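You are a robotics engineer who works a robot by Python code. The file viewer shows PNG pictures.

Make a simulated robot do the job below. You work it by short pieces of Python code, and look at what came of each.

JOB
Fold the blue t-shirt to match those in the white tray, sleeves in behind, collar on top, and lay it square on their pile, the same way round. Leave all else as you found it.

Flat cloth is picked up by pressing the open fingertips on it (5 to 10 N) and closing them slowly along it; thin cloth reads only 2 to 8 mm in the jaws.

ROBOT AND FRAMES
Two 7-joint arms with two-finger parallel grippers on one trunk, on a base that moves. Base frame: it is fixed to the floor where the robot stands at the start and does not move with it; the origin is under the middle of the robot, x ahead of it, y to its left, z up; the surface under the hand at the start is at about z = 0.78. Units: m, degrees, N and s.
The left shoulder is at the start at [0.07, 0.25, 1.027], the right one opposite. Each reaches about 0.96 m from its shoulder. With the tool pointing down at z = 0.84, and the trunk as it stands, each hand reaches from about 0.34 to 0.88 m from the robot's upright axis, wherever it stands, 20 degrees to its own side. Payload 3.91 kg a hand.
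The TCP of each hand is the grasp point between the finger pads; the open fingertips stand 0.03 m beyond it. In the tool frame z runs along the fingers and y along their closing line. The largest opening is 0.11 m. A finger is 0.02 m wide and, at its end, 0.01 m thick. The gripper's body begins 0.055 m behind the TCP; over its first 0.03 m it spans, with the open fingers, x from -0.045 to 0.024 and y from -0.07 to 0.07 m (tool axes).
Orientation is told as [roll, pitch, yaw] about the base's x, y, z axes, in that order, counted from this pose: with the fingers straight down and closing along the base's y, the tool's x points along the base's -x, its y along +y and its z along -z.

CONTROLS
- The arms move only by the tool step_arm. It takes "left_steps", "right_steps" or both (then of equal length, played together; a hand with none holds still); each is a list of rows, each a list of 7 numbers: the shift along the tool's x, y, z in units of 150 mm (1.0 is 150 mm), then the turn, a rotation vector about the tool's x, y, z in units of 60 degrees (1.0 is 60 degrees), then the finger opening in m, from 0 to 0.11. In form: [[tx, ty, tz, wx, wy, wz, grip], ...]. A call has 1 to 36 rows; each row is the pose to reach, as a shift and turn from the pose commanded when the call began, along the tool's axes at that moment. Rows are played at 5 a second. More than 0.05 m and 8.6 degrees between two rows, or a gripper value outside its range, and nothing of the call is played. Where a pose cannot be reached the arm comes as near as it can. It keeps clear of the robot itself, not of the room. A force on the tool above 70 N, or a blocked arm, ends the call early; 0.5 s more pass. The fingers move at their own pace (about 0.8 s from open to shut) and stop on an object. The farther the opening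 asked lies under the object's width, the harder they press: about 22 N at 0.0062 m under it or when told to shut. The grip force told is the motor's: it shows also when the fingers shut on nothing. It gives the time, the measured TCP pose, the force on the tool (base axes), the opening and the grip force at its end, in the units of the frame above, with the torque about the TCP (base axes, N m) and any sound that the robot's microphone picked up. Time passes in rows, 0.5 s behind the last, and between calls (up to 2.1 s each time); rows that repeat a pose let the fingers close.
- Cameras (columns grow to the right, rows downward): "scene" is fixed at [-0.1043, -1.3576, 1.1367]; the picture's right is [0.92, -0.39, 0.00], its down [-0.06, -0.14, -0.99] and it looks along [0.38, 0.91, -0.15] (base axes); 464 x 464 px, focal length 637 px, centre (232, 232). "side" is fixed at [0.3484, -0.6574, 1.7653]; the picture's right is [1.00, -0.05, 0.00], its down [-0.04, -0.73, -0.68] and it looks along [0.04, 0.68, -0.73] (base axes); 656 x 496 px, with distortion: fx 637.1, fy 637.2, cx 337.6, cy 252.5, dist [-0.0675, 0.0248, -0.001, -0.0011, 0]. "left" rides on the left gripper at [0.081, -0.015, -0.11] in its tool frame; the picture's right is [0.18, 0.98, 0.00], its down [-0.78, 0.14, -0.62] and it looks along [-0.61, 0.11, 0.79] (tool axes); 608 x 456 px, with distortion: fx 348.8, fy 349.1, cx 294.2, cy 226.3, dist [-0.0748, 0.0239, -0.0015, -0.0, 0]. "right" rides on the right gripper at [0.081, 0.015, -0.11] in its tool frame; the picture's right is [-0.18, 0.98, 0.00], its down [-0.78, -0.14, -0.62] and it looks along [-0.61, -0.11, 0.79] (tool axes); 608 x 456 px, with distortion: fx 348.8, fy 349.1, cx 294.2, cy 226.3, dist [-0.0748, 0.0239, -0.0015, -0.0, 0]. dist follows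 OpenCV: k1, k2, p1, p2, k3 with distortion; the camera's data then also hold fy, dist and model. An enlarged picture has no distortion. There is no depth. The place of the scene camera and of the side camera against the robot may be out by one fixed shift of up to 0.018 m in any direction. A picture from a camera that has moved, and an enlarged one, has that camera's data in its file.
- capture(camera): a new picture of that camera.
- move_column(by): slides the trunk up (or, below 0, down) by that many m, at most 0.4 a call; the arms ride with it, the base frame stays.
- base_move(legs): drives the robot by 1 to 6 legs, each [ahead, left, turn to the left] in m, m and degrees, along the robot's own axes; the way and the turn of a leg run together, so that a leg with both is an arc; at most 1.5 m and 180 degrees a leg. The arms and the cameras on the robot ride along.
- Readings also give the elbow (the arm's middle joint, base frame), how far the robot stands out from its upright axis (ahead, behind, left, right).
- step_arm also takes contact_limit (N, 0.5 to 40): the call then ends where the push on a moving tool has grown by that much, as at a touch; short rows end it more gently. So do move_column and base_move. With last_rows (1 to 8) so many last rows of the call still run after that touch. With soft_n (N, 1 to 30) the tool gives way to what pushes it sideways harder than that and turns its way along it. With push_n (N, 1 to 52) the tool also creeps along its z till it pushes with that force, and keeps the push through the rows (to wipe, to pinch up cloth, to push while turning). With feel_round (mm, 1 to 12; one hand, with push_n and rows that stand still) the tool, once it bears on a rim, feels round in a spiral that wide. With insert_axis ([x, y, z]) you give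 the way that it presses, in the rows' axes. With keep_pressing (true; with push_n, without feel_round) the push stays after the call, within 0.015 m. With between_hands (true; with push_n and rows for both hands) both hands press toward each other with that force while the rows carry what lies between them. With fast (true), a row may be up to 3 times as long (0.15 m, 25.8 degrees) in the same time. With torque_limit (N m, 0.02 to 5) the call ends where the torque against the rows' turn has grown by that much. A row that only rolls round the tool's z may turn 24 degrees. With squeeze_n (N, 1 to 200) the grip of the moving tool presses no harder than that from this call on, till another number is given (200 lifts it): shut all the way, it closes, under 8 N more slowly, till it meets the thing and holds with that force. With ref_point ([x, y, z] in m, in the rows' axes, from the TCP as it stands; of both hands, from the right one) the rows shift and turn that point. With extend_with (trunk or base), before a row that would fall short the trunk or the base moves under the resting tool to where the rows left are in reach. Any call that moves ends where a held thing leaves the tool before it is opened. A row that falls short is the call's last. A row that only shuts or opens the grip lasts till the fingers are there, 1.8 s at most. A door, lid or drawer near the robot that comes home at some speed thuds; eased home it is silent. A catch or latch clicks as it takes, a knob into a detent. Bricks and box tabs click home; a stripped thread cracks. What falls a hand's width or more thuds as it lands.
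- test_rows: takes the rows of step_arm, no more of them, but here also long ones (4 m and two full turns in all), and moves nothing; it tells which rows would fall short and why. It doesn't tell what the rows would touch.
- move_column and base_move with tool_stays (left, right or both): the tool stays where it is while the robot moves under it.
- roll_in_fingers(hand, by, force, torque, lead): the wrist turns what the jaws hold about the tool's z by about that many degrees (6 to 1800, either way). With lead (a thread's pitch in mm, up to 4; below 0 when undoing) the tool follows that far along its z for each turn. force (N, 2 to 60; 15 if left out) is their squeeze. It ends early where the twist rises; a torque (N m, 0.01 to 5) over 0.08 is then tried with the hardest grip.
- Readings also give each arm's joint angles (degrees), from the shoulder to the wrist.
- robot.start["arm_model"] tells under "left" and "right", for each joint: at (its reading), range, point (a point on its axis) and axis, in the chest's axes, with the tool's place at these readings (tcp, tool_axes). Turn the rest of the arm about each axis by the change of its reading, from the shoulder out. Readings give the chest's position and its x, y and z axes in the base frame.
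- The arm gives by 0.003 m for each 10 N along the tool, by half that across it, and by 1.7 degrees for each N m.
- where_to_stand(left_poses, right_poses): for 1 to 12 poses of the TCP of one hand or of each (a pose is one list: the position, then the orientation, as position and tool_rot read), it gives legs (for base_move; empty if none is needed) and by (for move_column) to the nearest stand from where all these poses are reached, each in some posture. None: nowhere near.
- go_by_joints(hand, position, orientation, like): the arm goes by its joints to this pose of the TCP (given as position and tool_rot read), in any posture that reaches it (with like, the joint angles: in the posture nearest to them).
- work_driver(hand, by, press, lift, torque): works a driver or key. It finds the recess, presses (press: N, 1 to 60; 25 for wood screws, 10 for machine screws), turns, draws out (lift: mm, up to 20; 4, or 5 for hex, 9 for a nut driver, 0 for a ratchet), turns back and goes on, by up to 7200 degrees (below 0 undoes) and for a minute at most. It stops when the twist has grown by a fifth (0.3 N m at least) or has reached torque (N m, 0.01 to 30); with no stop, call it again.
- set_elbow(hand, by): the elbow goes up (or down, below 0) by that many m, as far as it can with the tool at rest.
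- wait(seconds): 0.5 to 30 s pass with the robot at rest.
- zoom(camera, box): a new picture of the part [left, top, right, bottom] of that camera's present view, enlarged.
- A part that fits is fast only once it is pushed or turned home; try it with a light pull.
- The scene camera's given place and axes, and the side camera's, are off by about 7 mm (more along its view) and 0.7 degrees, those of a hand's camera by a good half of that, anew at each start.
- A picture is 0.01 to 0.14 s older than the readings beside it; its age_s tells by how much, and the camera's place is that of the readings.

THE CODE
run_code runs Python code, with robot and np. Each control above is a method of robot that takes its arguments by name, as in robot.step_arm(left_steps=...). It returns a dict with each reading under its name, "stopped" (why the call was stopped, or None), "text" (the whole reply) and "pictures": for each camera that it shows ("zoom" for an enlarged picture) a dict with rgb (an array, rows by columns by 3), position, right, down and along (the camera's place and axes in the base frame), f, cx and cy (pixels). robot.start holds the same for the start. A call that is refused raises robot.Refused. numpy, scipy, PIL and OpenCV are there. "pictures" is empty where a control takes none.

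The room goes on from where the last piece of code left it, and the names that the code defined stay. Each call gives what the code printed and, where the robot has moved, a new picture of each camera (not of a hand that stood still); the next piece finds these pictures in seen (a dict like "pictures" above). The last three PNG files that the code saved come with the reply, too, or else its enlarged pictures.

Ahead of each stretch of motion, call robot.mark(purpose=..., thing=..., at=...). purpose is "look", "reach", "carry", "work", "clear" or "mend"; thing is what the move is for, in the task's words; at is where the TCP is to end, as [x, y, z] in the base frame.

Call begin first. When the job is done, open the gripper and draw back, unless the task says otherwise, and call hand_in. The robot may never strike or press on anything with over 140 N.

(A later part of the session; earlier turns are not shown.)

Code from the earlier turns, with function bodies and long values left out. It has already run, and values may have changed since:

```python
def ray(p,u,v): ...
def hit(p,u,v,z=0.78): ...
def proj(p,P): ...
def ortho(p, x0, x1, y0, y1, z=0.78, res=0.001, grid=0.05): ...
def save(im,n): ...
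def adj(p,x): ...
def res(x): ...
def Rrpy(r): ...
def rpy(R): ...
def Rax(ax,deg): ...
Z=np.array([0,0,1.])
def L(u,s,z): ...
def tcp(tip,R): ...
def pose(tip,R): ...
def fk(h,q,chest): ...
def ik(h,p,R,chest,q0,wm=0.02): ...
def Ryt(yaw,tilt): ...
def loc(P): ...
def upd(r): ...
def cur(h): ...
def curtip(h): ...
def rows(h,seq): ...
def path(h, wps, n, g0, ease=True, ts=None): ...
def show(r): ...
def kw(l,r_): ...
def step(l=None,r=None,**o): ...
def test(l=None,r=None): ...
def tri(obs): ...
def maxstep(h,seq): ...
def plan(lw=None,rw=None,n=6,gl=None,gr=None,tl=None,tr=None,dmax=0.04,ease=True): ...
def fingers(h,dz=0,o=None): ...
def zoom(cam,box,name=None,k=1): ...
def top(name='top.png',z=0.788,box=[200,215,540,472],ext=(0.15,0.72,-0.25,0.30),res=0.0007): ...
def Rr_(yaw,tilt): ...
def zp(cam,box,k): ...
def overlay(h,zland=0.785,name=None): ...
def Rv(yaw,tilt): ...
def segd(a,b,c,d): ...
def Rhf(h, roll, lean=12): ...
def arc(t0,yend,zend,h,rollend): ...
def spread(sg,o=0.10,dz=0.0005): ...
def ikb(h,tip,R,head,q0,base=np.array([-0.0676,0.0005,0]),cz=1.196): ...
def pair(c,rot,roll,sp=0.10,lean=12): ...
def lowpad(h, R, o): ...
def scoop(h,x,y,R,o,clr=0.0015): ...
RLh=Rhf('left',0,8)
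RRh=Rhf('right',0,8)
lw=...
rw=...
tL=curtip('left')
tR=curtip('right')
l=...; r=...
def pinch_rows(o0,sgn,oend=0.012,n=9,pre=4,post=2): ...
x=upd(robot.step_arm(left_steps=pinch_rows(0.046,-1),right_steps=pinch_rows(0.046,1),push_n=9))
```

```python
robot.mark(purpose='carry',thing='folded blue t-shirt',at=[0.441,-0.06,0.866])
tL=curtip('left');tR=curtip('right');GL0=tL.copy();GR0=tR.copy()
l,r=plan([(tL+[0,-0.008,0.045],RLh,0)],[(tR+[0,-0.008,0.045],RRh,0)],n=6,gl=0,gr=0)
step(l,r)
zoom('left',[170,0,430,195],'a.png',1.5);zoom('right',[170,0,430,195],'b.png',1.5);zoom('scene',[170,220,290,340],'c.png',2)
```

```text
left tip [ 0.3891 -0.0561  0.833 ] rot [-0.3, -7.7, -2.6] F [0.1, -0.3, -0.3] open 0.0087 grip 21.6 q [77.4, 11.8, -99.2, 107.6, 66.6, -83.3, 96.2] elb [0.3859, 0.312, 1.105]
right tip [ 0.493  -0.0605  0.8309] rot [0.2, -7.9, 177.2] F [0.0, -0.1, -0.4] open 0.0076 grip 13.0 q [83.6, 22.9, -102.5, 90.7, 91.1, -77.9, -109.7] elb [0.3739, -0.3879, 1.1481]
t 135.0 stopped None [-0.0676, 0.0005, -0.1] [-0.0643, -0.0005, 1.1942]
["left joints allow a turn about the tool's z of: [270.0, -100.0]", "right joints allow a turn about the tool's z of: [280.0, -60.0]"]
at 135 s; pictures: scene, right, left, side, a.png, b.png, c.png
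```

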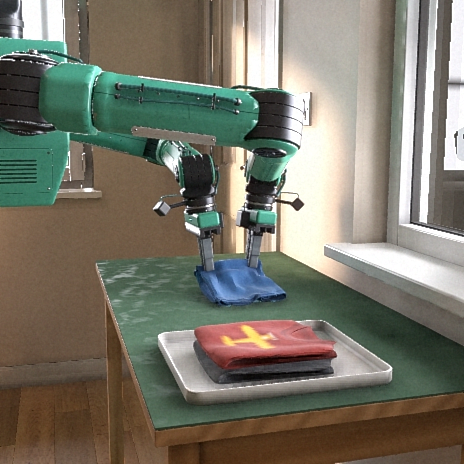

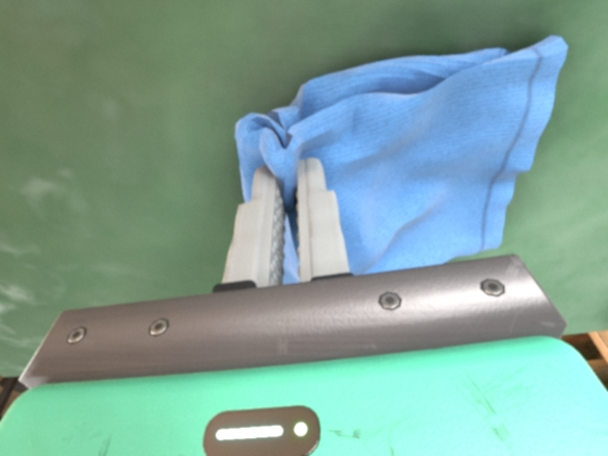

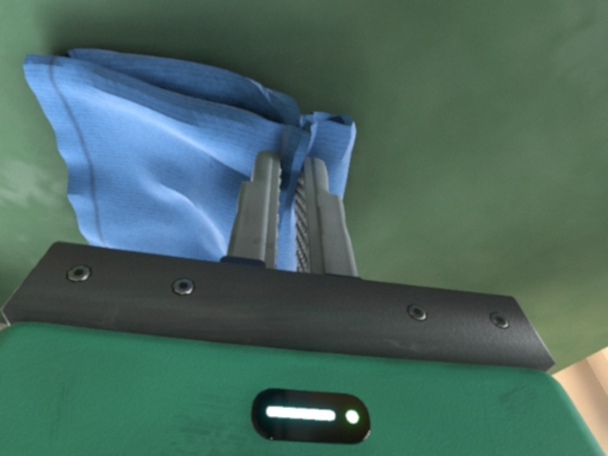

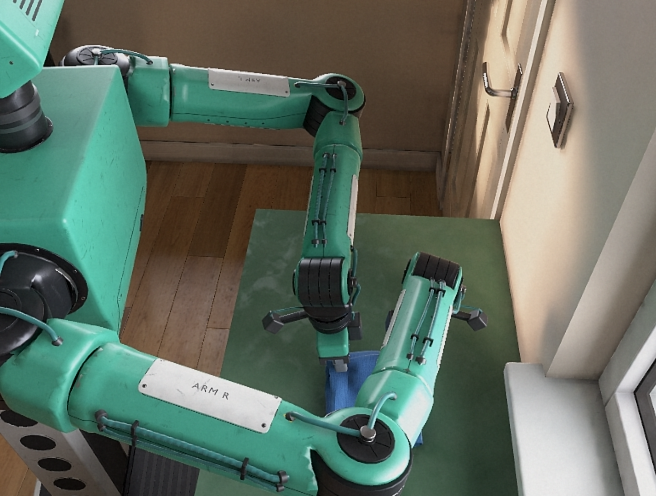

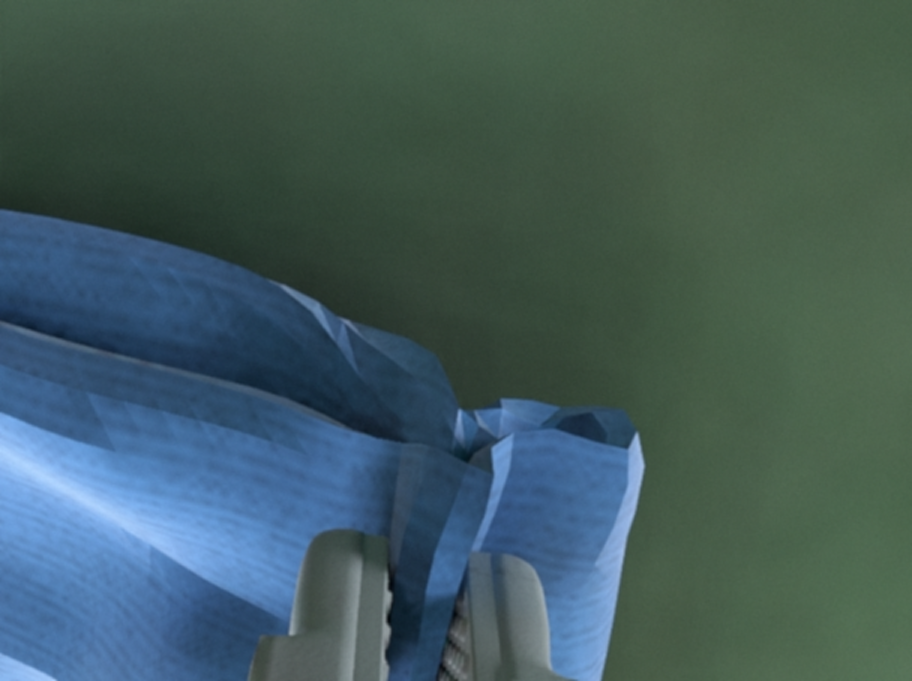

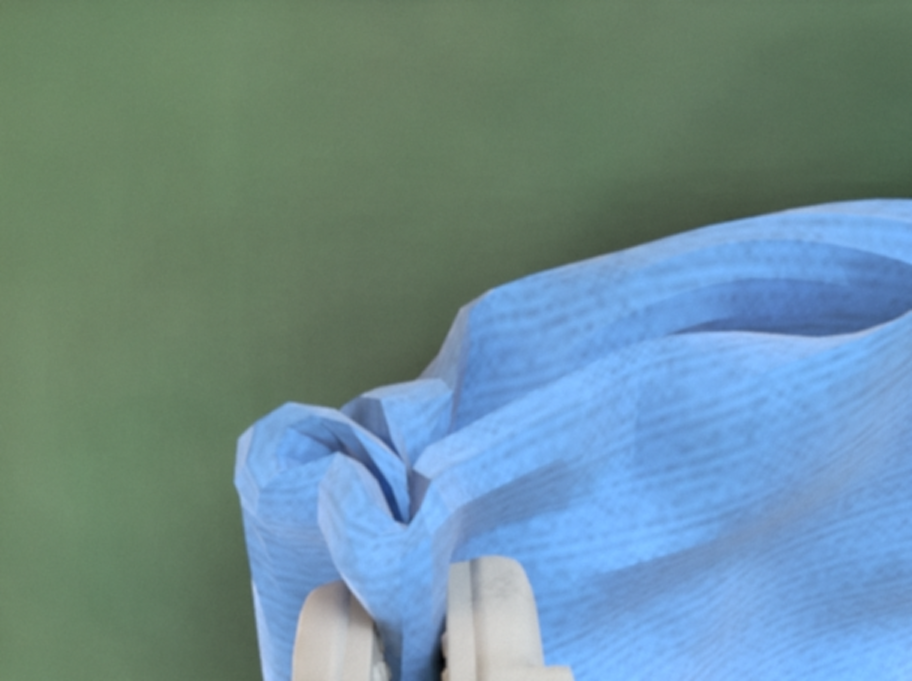

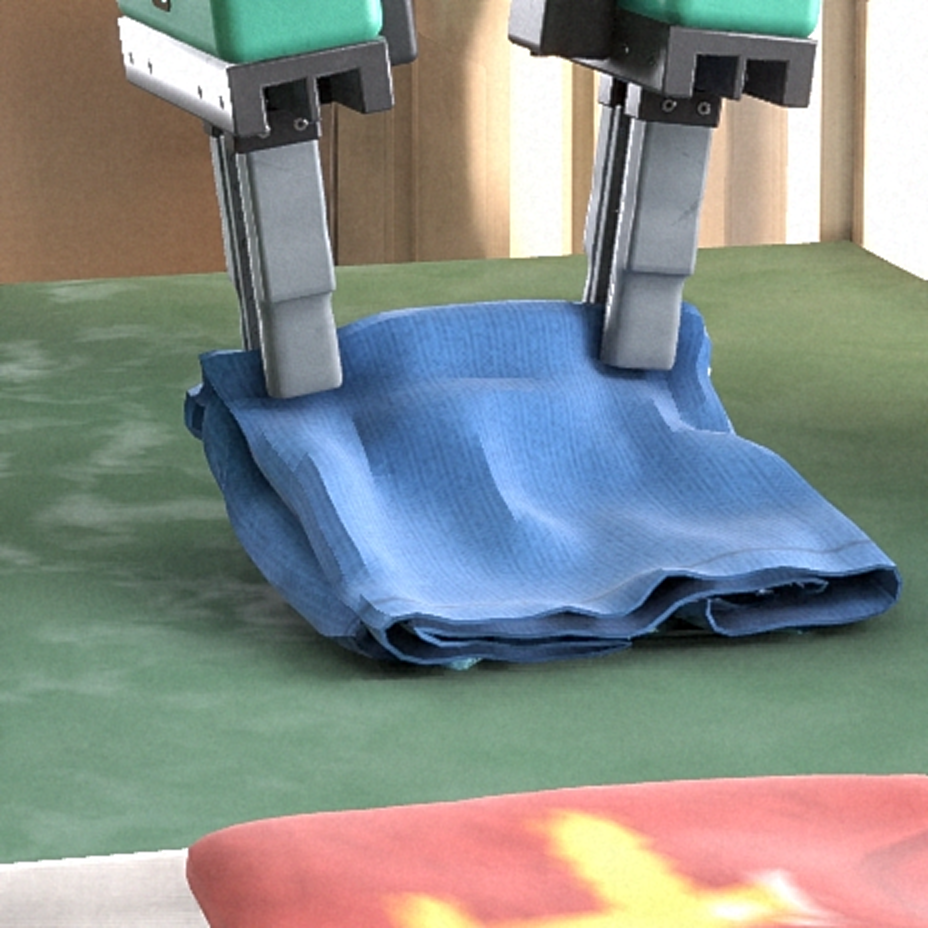

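```python
C0=(GL0+GR0)/2;offL=GL0-C0;offR=GR0-C0
print(C0,offL,offR)
def both(c,rot,roll,lean=8):
    Q=Rax(Z,rot);c=np.array(c,float)
    return (c+Q@offL,Q@Rhf('left',roll,lean),0),(c+Q@offR,Q@Rhf('right',roll,lean),0)
def duo(keys,n,ts=None,**k):
    w=[both(*q) for q in keys]
    return plan([a for a,b in w],[b for a,b in w],n=n,gl=0,gr=0,tl=ts,tr=ts,**k)
robot.mark(purpose='carry',thing='folded blue t-shirt to the pile in the white tray',at=[0.405,-0.503,1.03])
l,r=duo([([0.440,-0.085,0.875],0,0),([0.438,-0.13,0.922],0,0),([0.445,-0.16,0.965],-6,0),([0.475,-0.165,1.005],-25,0)],18,[0,.22,.48,.72,1])
x=test(l,r)
if 'every row' in x['text']:
    step(l,r);zoom('scene',[180,160,340,320],'c.png',2)
```

```text
[ 0.44125726 -0.04931056  0.79080766] [-0.052331    0.00127916  0.00089181] [ 0.052331   -0.00127916 -0.00089181]
every row is in reach
left tip [ 0.4284 -0.1407  1.0052] rot [0.1, -8.3, -27.7] F [0.5, 0.0, 0.4] open 0.0084 grip 22.0 q [89.9, 2.0, -85.3, 96.1, 82.5, -91.4, 66.0] elb [0.4009, 0.2439, 1.195]
right tip [ 0.5216 -0.1868  1.0047] rot [0.1, -8.2, 152.1] F [0.1, 0.1, -0.6] open 0.0076 grip 13.3 q [97.9, 40.1, -96.5, 95.7, 103.8, -89.0, -97.1] elb [0.3171, -0.4922, 1.2359]
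t 139.8 stopped None [-0.0676, 0.0005, -0.1] [-0.0642, -0.0013, 1.1939]
["left joints allow a turn about the tool's z of: [230.0, -110.0]", "right joints allow a turn about the tool's z of: [280.0, -70.0]"]
at 140 s; pictures: scene, right, left, side, c.png
```

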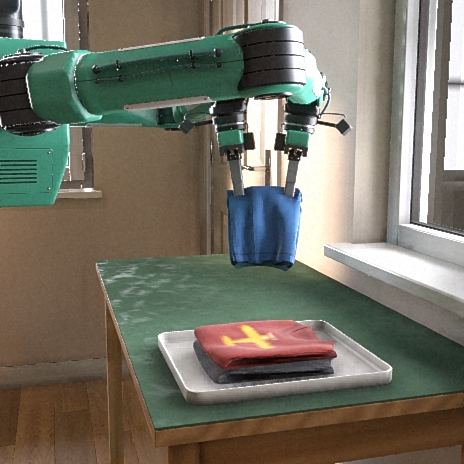

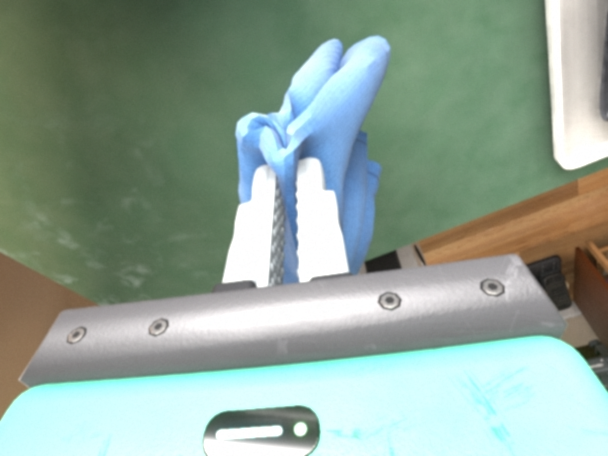

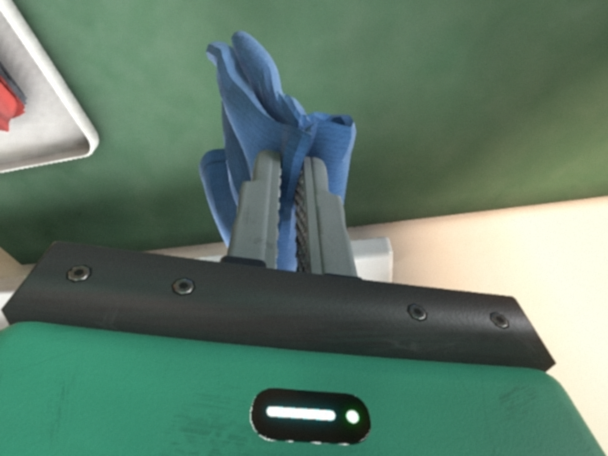

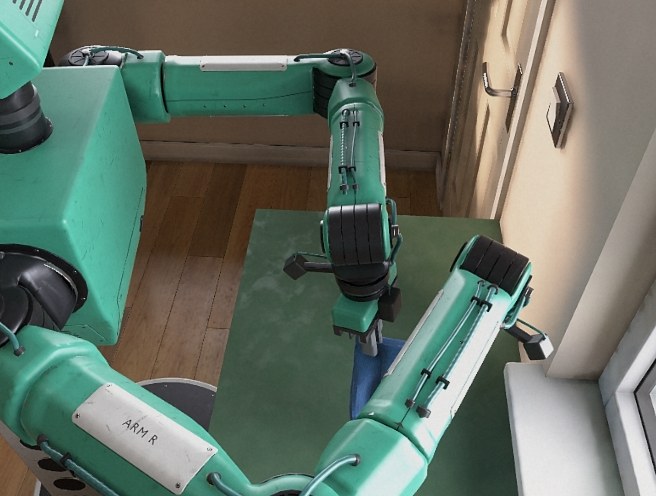

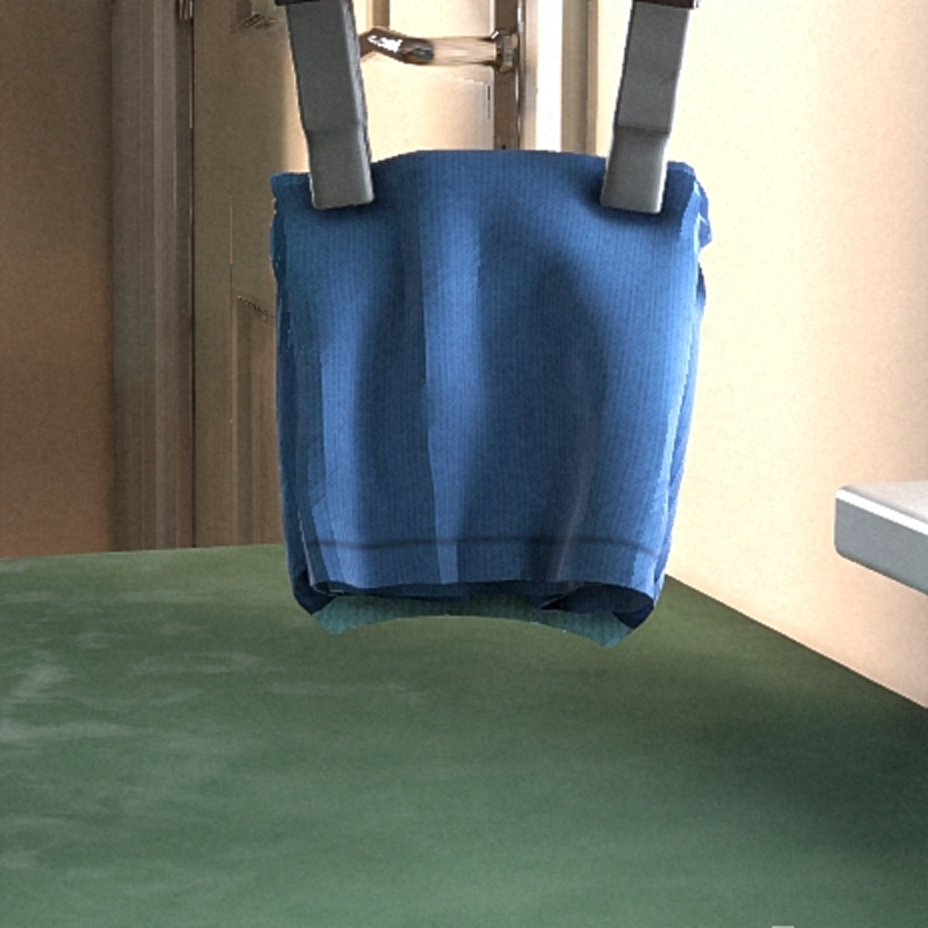

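```python
show(upd(robot.base_move(legs=[[0,0,-32]])))
l,r=duo([([0.408,-0.503,1.005],-92.7,0)],10)
x=test(l,r)
if 'every row' in x['text']:
    step(l,r);zoom('scene',[180,200,400,420],'c.png',2)
```

```text
left tip [ 0.2765 -0.384   1.0062] rot [0.2, -8.2, -59.8] F [0.1, -0.5, 0.3] open 0.0084 grip 22.5 q [89.9, 2.0, -85.3, 96.2, 82.6, -91.5, 66.1] elb [0.4589, -0.0431, 1.196]
right tip [ 0.331  -0.4728  1.0043] rot [0.0, -8.2, 120.0] F [-0.2, -0.6, -0.4] open 0.0072 grip 12.3 q [97.9, 40.1, -96.5, 95.8, 103.7, -89.0, -97.0] elb [-0.004, -0.6219, 1.2359]
t 142.8 stopped None [-0.0675, 0.0016, -32.2] [-0.0669, -0.0051, 1.1944]
every row is in reach
left tip [ 0.412  -0.4504  1.0055] rot [0.4, -8.1, -95.4] F [1.2, -0.5, 0.9] open 0.008 grip 21.0 q [89.8, 1.0, -84.4, 69.4, 86.5, -86.9, 4.8] elb [0.4551, -0.0489, 1.1951]
right tip [ 0.405  -0.5552  1.0034] rot [-0.3, -8.1, 84.7] F [-0.1, 0.2, -0.4] open 0.0072 grip 12.2 q [97.3, 35.3, -97.6, 75.3, 104.2, -86.0, -77.7] elb [0.0271, -0.609, 1.2349]
t 145.8 stopped None [-0.0675, 0.0016, -32.2] [-0.065, -0.0042, 1.1941]
["left joints allow a turn about the tool's z of: [170.0, -170.0]", "right joints allow a turn about the tool's z of: [260.0, -90.0]"]
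at 146 s; pictures: scene, right, left, side, c.png
```

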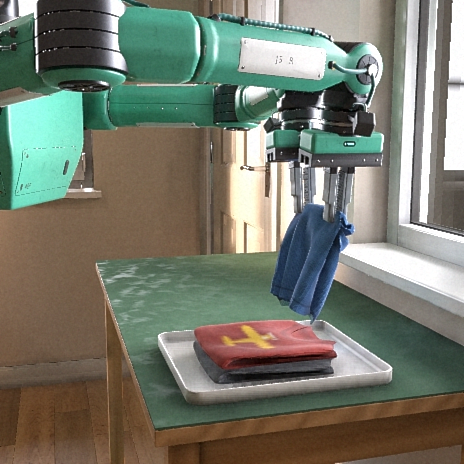

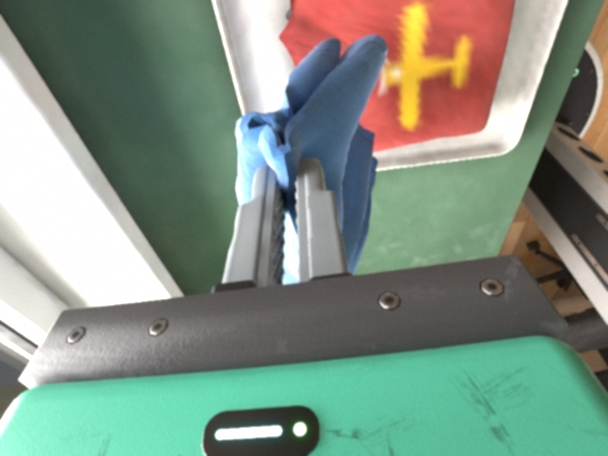

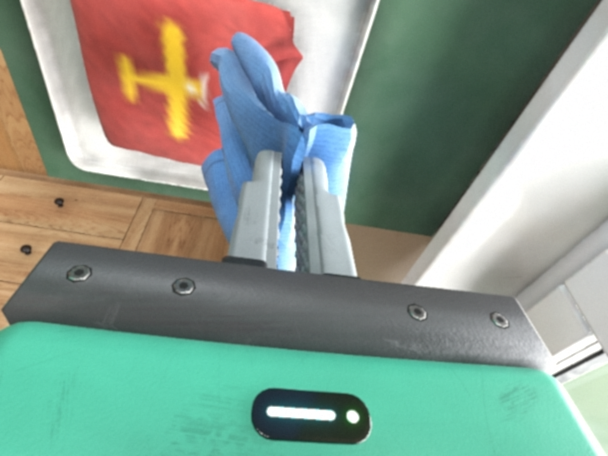

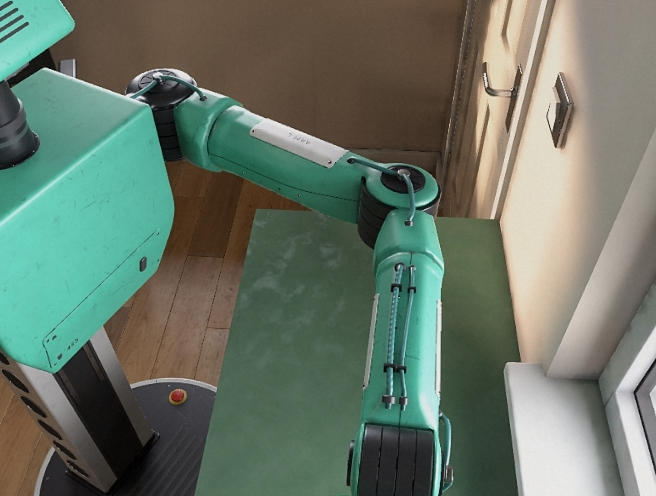

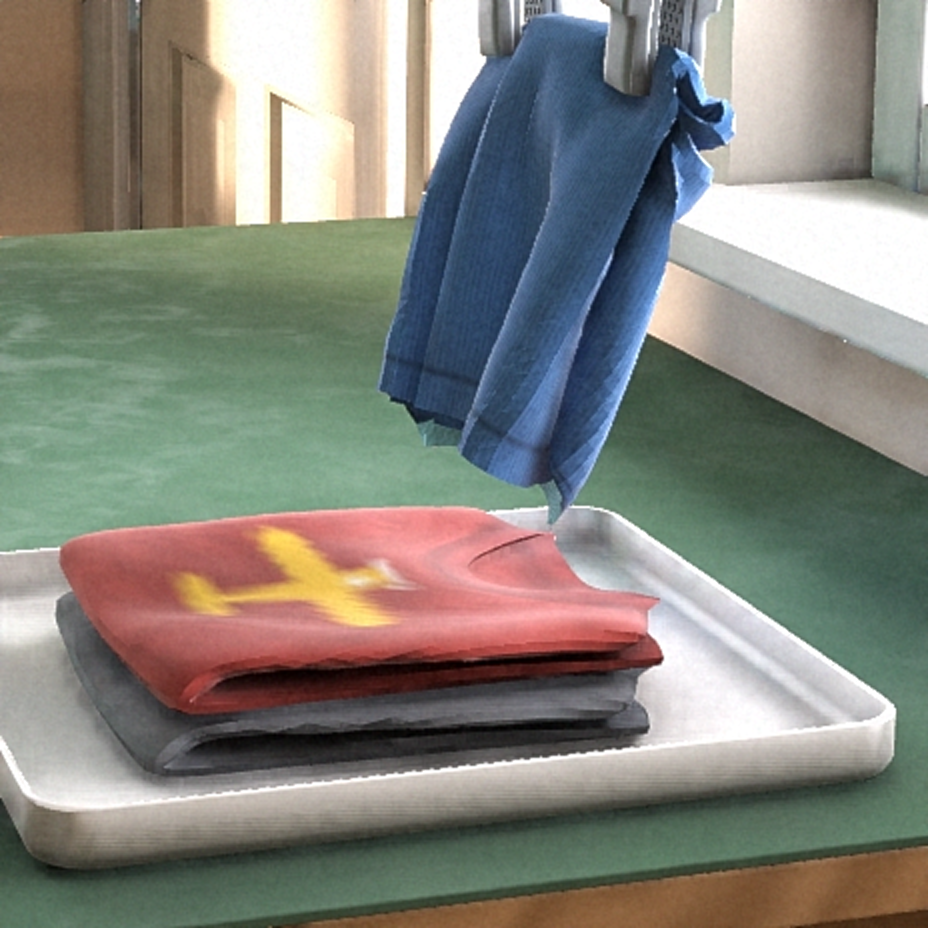

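```python
save(ortho(seen['left'],0.15,0.5,-0.65,-0.33,z=0.824,res=0.0004),'a.png');save(ortho(seen['right'],0.15,0.5,-0.65,-0.33,z=0.821,res=0.0004),'b.png')
print('wing L',tri([(seen['left'],170,18),(seen['right'],408,130)]))
print('wing R',tri([(seen['left'],180,141),(seen['right'],416,2)]))
print('tail L',tri([(seen['left'],124,54),(seen['right'],458,90)]))
print('tail R',tri([(seen['left'],133,103),(seen['right'],465,35)]))
PLs=dict(seen)
```

```text
wing L (array([ 0.3075, -0.4399,  0.8181]), [array([4. , 0.3]), array([3.2, 0. ])])
wing R (array([ 0.2977, -0.5579,  0.8194]), [array([ 1.2, -0. ]), array([ 1.6, -0.2])])
tail L (array([ 0.2603, -0.4718,  0.8187]), [array([ 2.1, -0. ]), array([2., 0.])])
tail R (array([ 0.2558, -0.5202,  0.8155]), [array([ 1.6, -0.1]), array([ 1.9, -0.1])])
at 146 s; pictures: a.png, b.png
```

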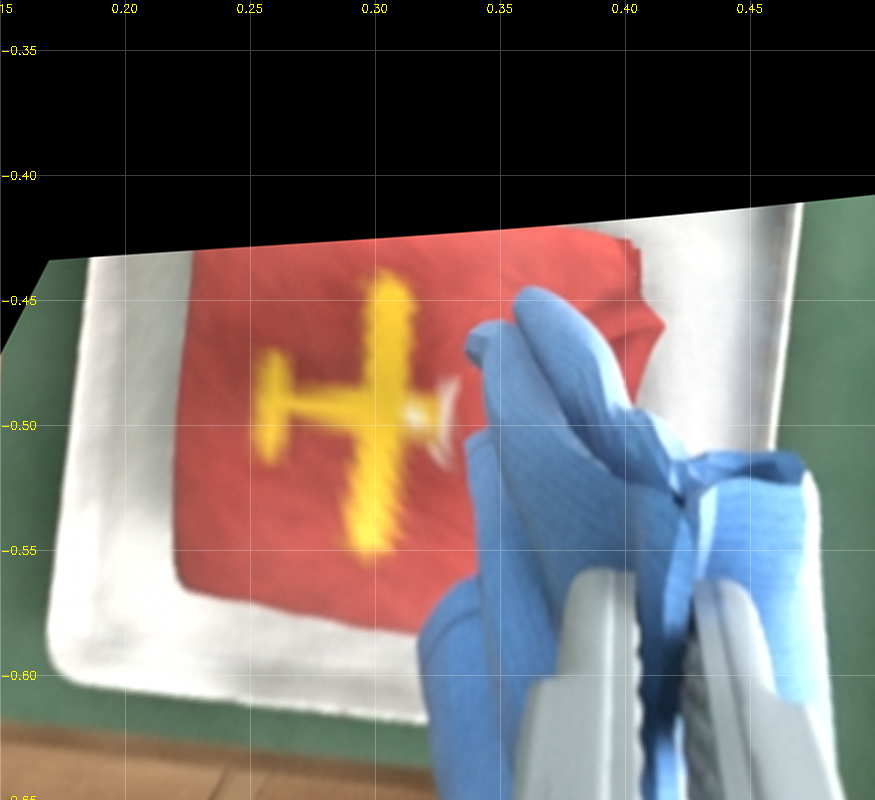

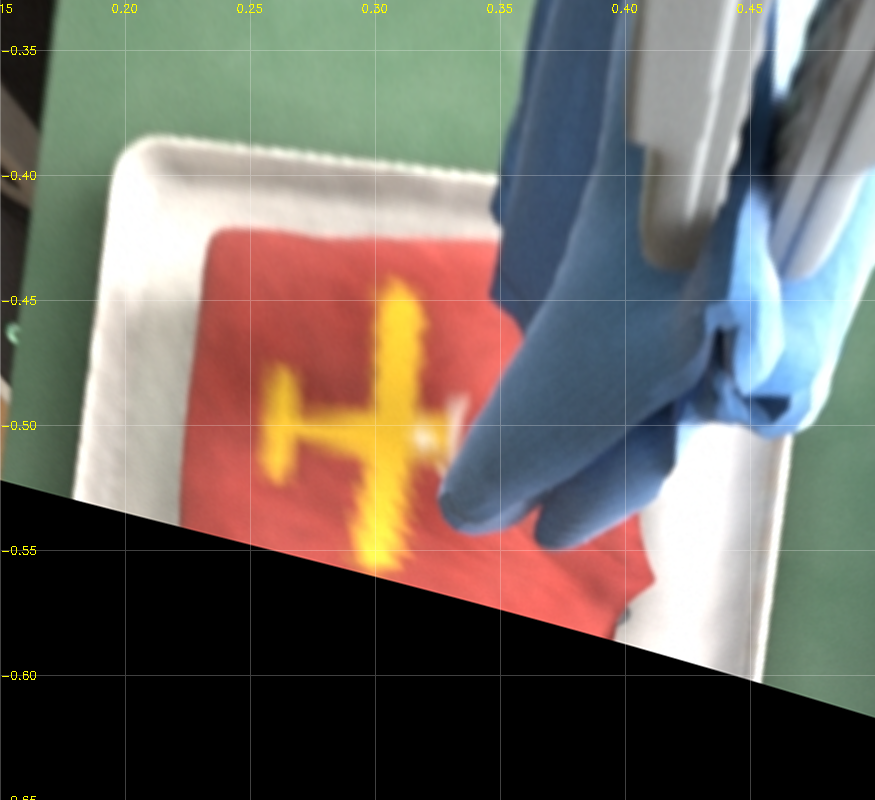

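```python
F0=np.array([0.224,-0.4935,0]);AX=np.array([0.996,-0.089,0]);ROT=-94.9
def T(t,z): return F0+t*AX+Z*z
keys=[(T(0.174,0.992),-94,24),(T(0.137,0.963),ROT,38),(T(0.088,0.923),ROT,45)]
l2,r2=duo(keys+[(T(0.05,0.88),ROT,48),(T(0.035,0.85),ROT,48)],20)
test(l2,r2)
l,r=duo(keys,15,[0,.33,.67,1])
x=test(l,r)
if 'every row' in x['text']:
    step(l,r);zoom('scene',[170,220,370,420],'c.png',2)
```

```text
every row is in reach
every row is in reach
left tip [ 0.3176 -0.4493  0.9251] rot [45.0, -5.6, -103.3] F [0.4, -1.3, -1.2] open 0.0072 grip 20.4 q [91.7, -13.1, -108.0, 88.1, 51.5, -92.9, 37.5] elb [0.3911, -0.122, 1.197]
right tip [ 0.3053 -0.5537  0.9232] rot [-44.9, -5.7, 87.7] F [-0.7, -0.2, -0.1] open 0.0072 grip 11.4 q [82.0, 69.1, -98.4, 116.7, 62.6, -33.9, -57.9] elb [-0.2029, -0.6442, 1.1669]
t 151.0 stopped None [-0.0675, 0.0016, -32.2] [-0.0671, -0.0046, 1.192]
["left joints allow a turn about the tool's z of: [150.0, -180.0]", "right joints allow a turn about the tool's z of: [240.0, -140.0]"]
at 151 s; pictures: scene, right, left, side, c.png
```

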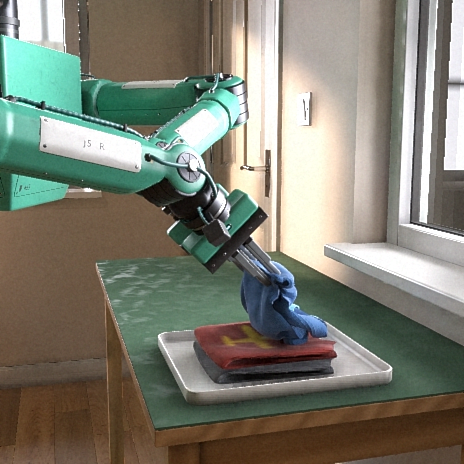

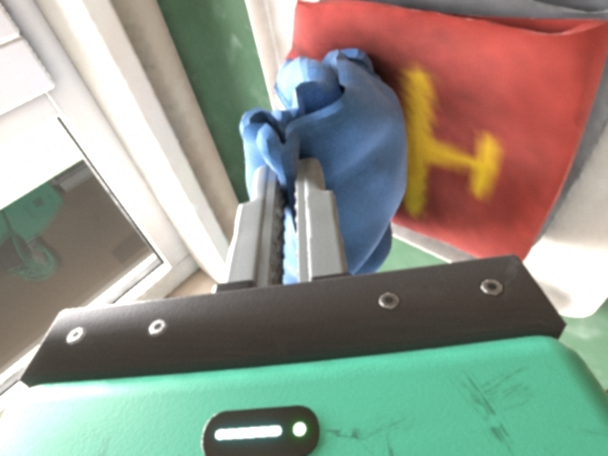

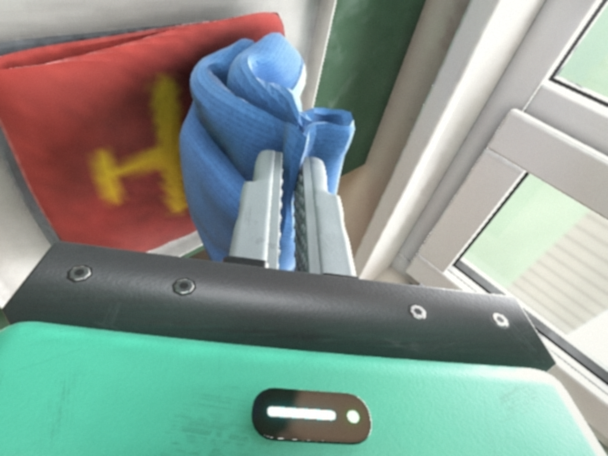

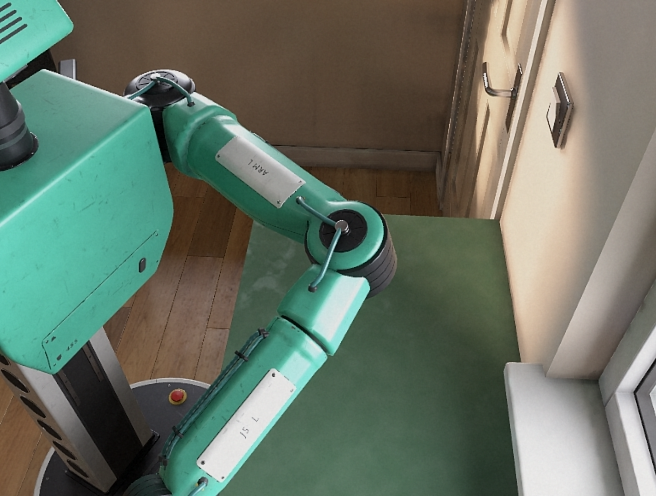

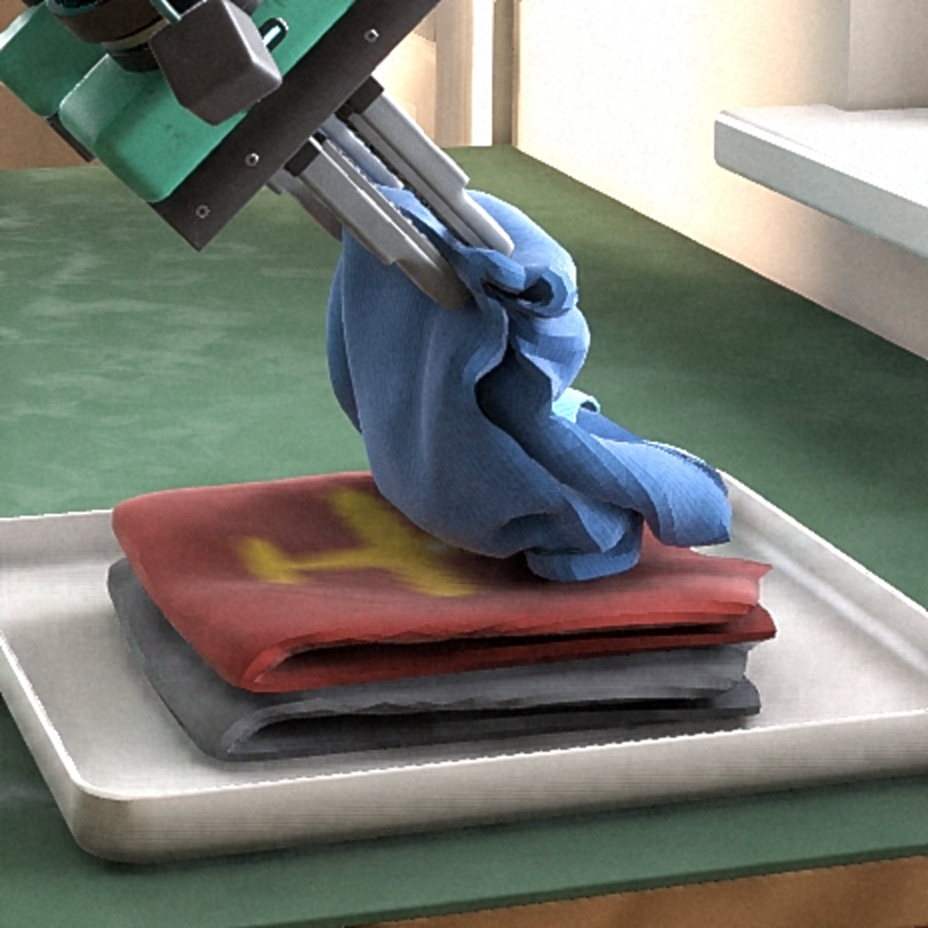

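```python
zoom('scene',[255,285,345,375],'a.png',2);zoom('right',[230,20,430,170],'b.png',1.5);zoom('left',[160,0,360,150],'c.png',1.5)
```

```text
at 151 s; pictures: a.png, b.png, c.png
```

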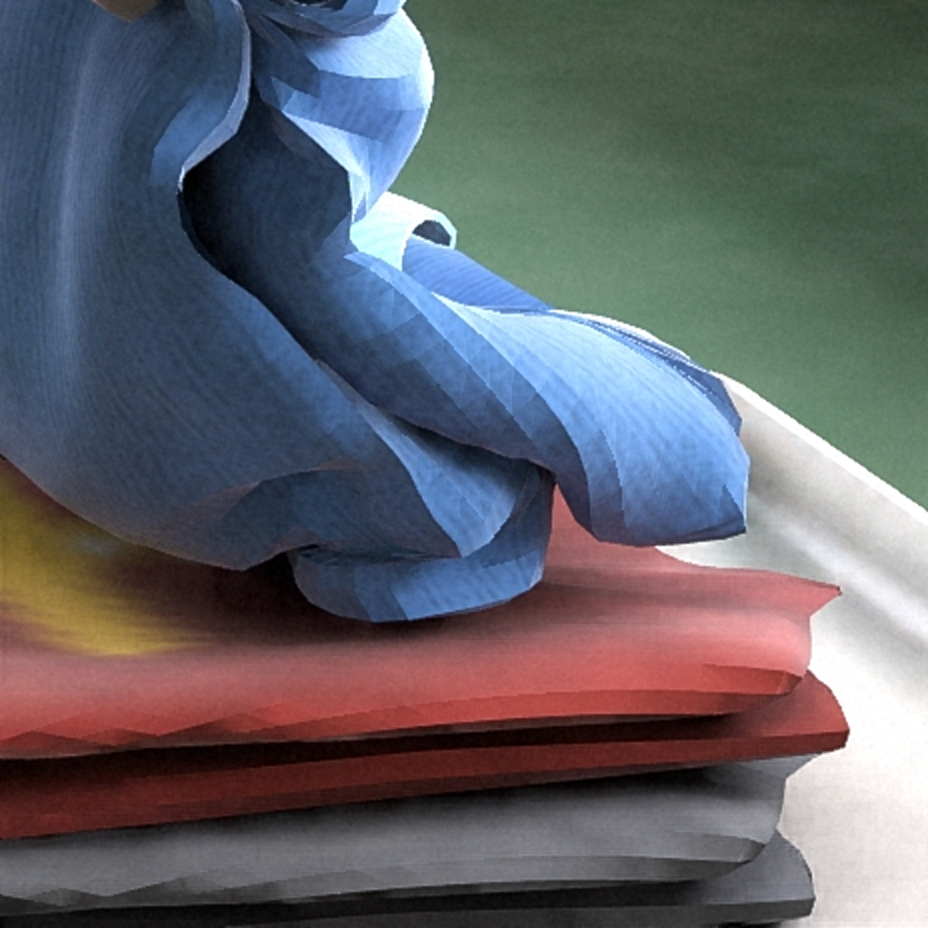

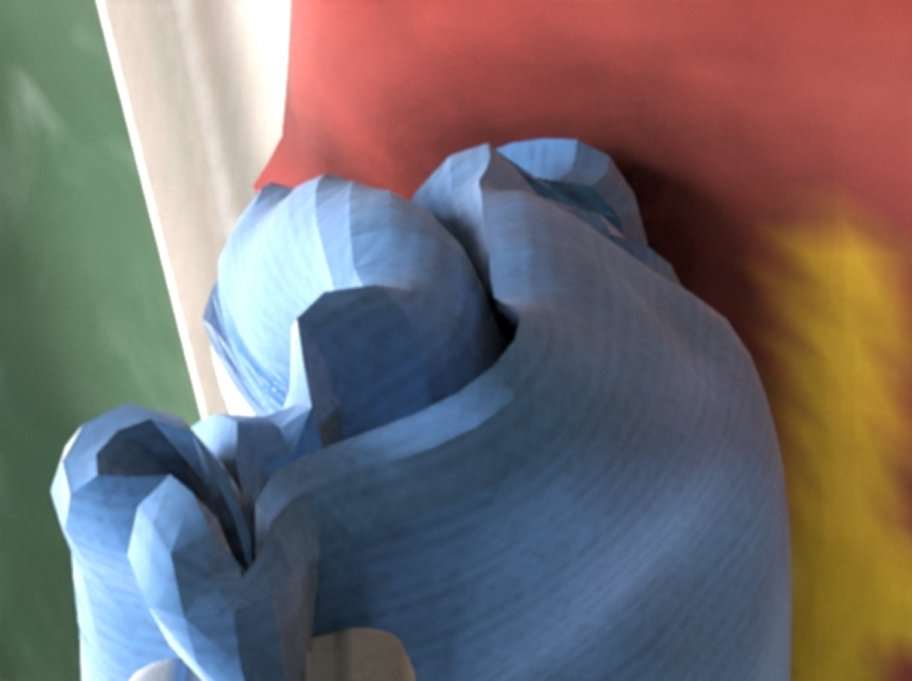

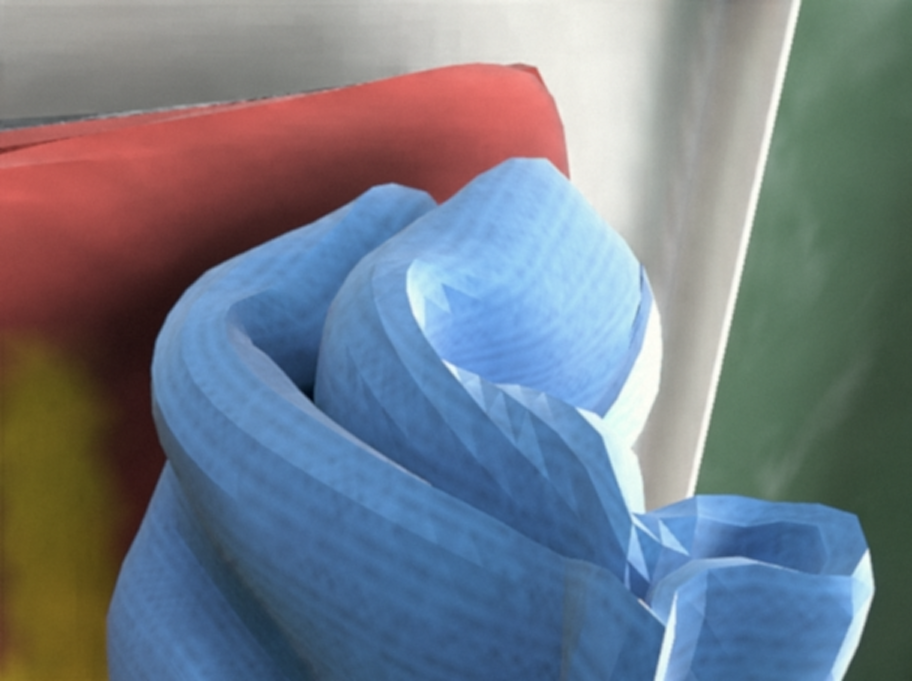

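```python
robot.mark(purpose='mend',thing='curled lower edge of the blue t-shirt',at=[0.43,-0.513,1.02])
l,r=duo([(T(0.12,0.965),ROT,45),(T(0.17,1.0),ROT,45),(T(0.225,1.002),ROT,45)],12,[0,.35,.7,1])
x=test(l,r)
if 'every row' in x['text']:
    step(l,r);zoom('scene',[220,190,420,390],'c.png',2)
```

```text
every row is in reach
left tip [ 0.4542 -0.4617  1.0024] rot [45.0, -5.5, -103.3] F [0.7, -0.8, -1.0] open 0.0072 grip 19.6 q [97.4, -3.2, -104.1, 81.5, 54.2, -84.8, 21.3] elb [0.4359, -0.071, 1.2409]
right tip [ 0.4416 -0.5647  1.0012] rot [-45.4, -5.5, 88.0] F [-1.0, -0.3, -0.4] open 0.0072 grip 11.2 q [88.8, 51.8, -93.7, 98.6, 75.9, -41.0, -64.8] elb [-0.081, -0.644, 1.188]
t 153.9 stopped None [-0.0675, 0.0016, -32.2] [-0.0656, -0.0043, 1.1941]
["left joints allow a turn about the tool's z of: [170.0, -200.0]", "right joints allow a turn about the tool's z of: [240.0, -110.0]"]
at 154 s; pictures: scene, right, left, side, c.png
```

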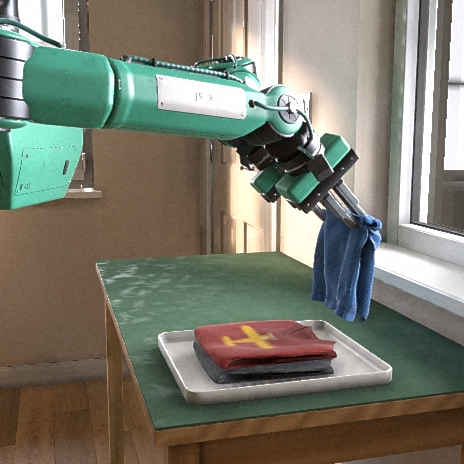

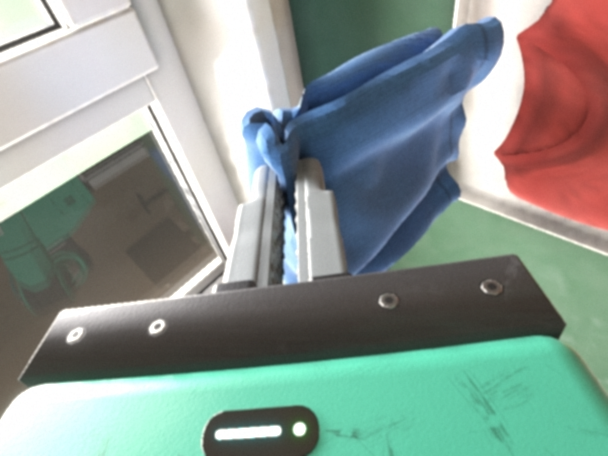

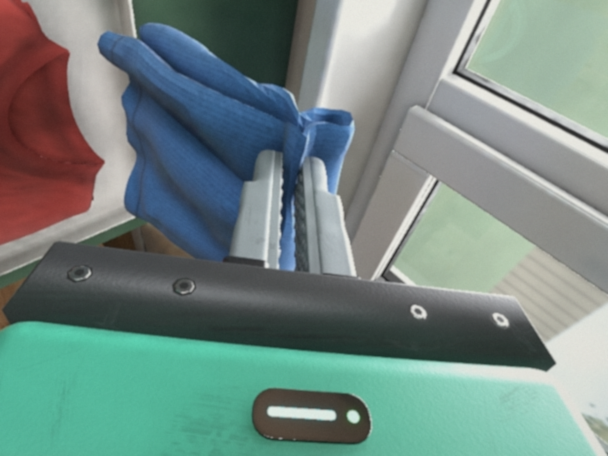

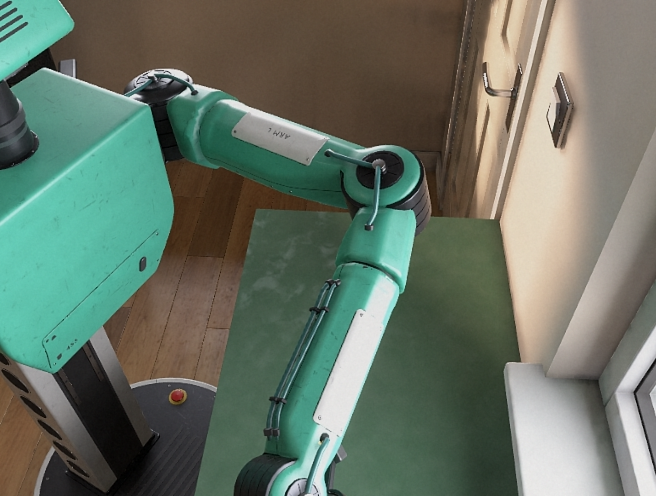

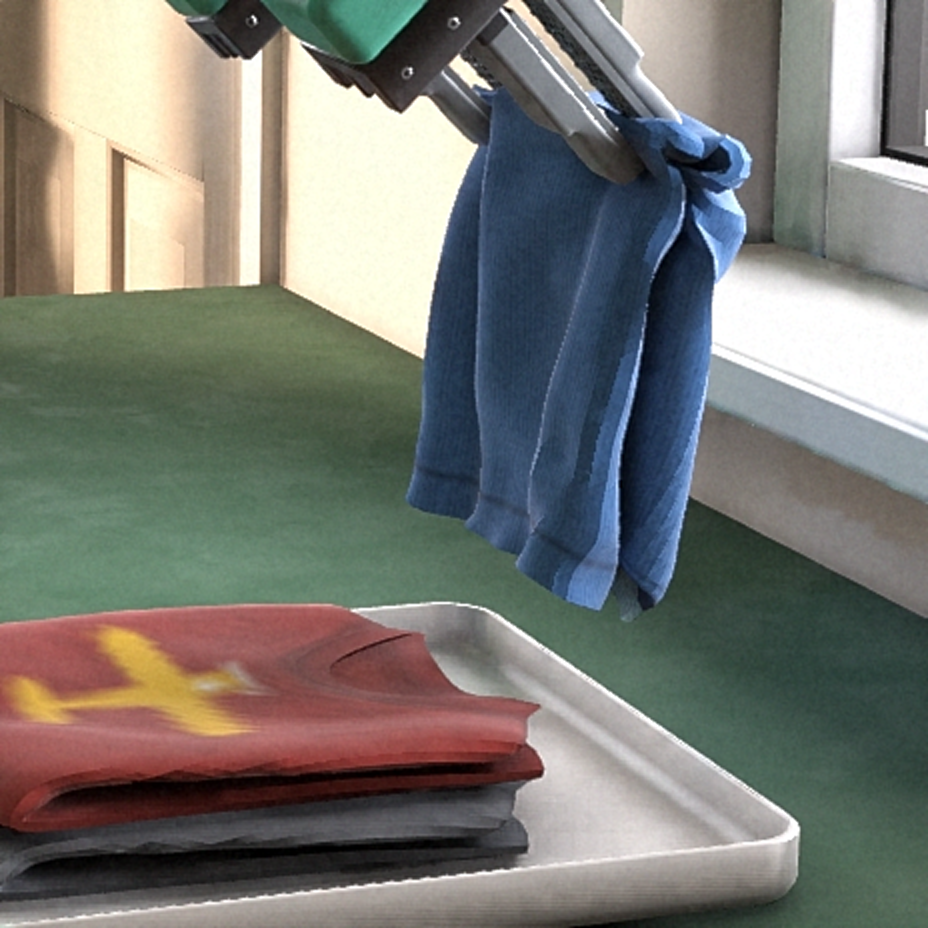

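```python
scx=zp('scene',[220,190,420,390],2)
for n,o in (('hem R',[scx(600,608),(seen['right'],497,22)]),('hem L',[scx(408,503),(seen['left'],100,42)]),('hem L2',[scx(408,503),(seen['right'],459,195)])):
    X,e=tri(o);print(n,X,round(float((X-F0)@AX),3),e)
robot.mark(purpose='carry',thing='folded blue t-shirt onto the pile',at=[0.24,-0.495,0.87])
l,r=duo([(T(0.228,0.965),ROT,45),(T(0.218,0.941),ROT,45),(T(0.17,0.938),ROT,46),(T(0.122,0.926),ROT,47),(T(0.085,0.902),ROT,48)],20,[0,.2,.35,.58,.8,1])
x=test(l,r)
if 'every row' in x['text']:
    step(l,r);zoom('scene',[190,240,370,420],'c.png',2)
```

```text
hem R [ 0.4102 -0.5865  0.8605] 0.194 [array([-1.8,  0.1]), array([-1.8, -0.9])]
hem L [ 0.4261 -0.4426  0.8591] 0.197 [array([ 3.6, -1.5]), array([-5.3, -1.4])]
hem L2 [ 0.423  -0.4554  0.861 ] 0.195 [array([8.7, 0.6]), array([6.2, 4.9])]
every row is in reach
left tip [ 0.3139 -0.4492  0.9025] rot [48.2, -5.8, -103.8] F [0.7, -1.2, -1.3] open 0.0072 grip 20.4 q [88.4, -14.4, -110.2, 87.2, 46.4, -94.3, 39.3] elb [0.3839, -0.1278, 1.1759]
right tip [ 0.3026 -0.5538  0.9015] rot [-48.2, -5.2, 88.4] F [-0.6, -0.2, -0.4] open 0.0072 grip 11.8 q [76.7, 69.7, -97.5, 116.4, 54.4, -28.5, -54.3] elb [-0.209, -0.6421, 1.155]
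t 159.9 stopped None [-0.0675, 0.0016, -32.2] [-0.0673, -0.0048, 1.1934]
["left joints allow a turn about the tool's z of: [110.0, -180.0]", "right joints allow a turn about the tool's z of: [240.0, -160.0]"]
at 160 s; pictures: scene, right, left, side, c.png
```

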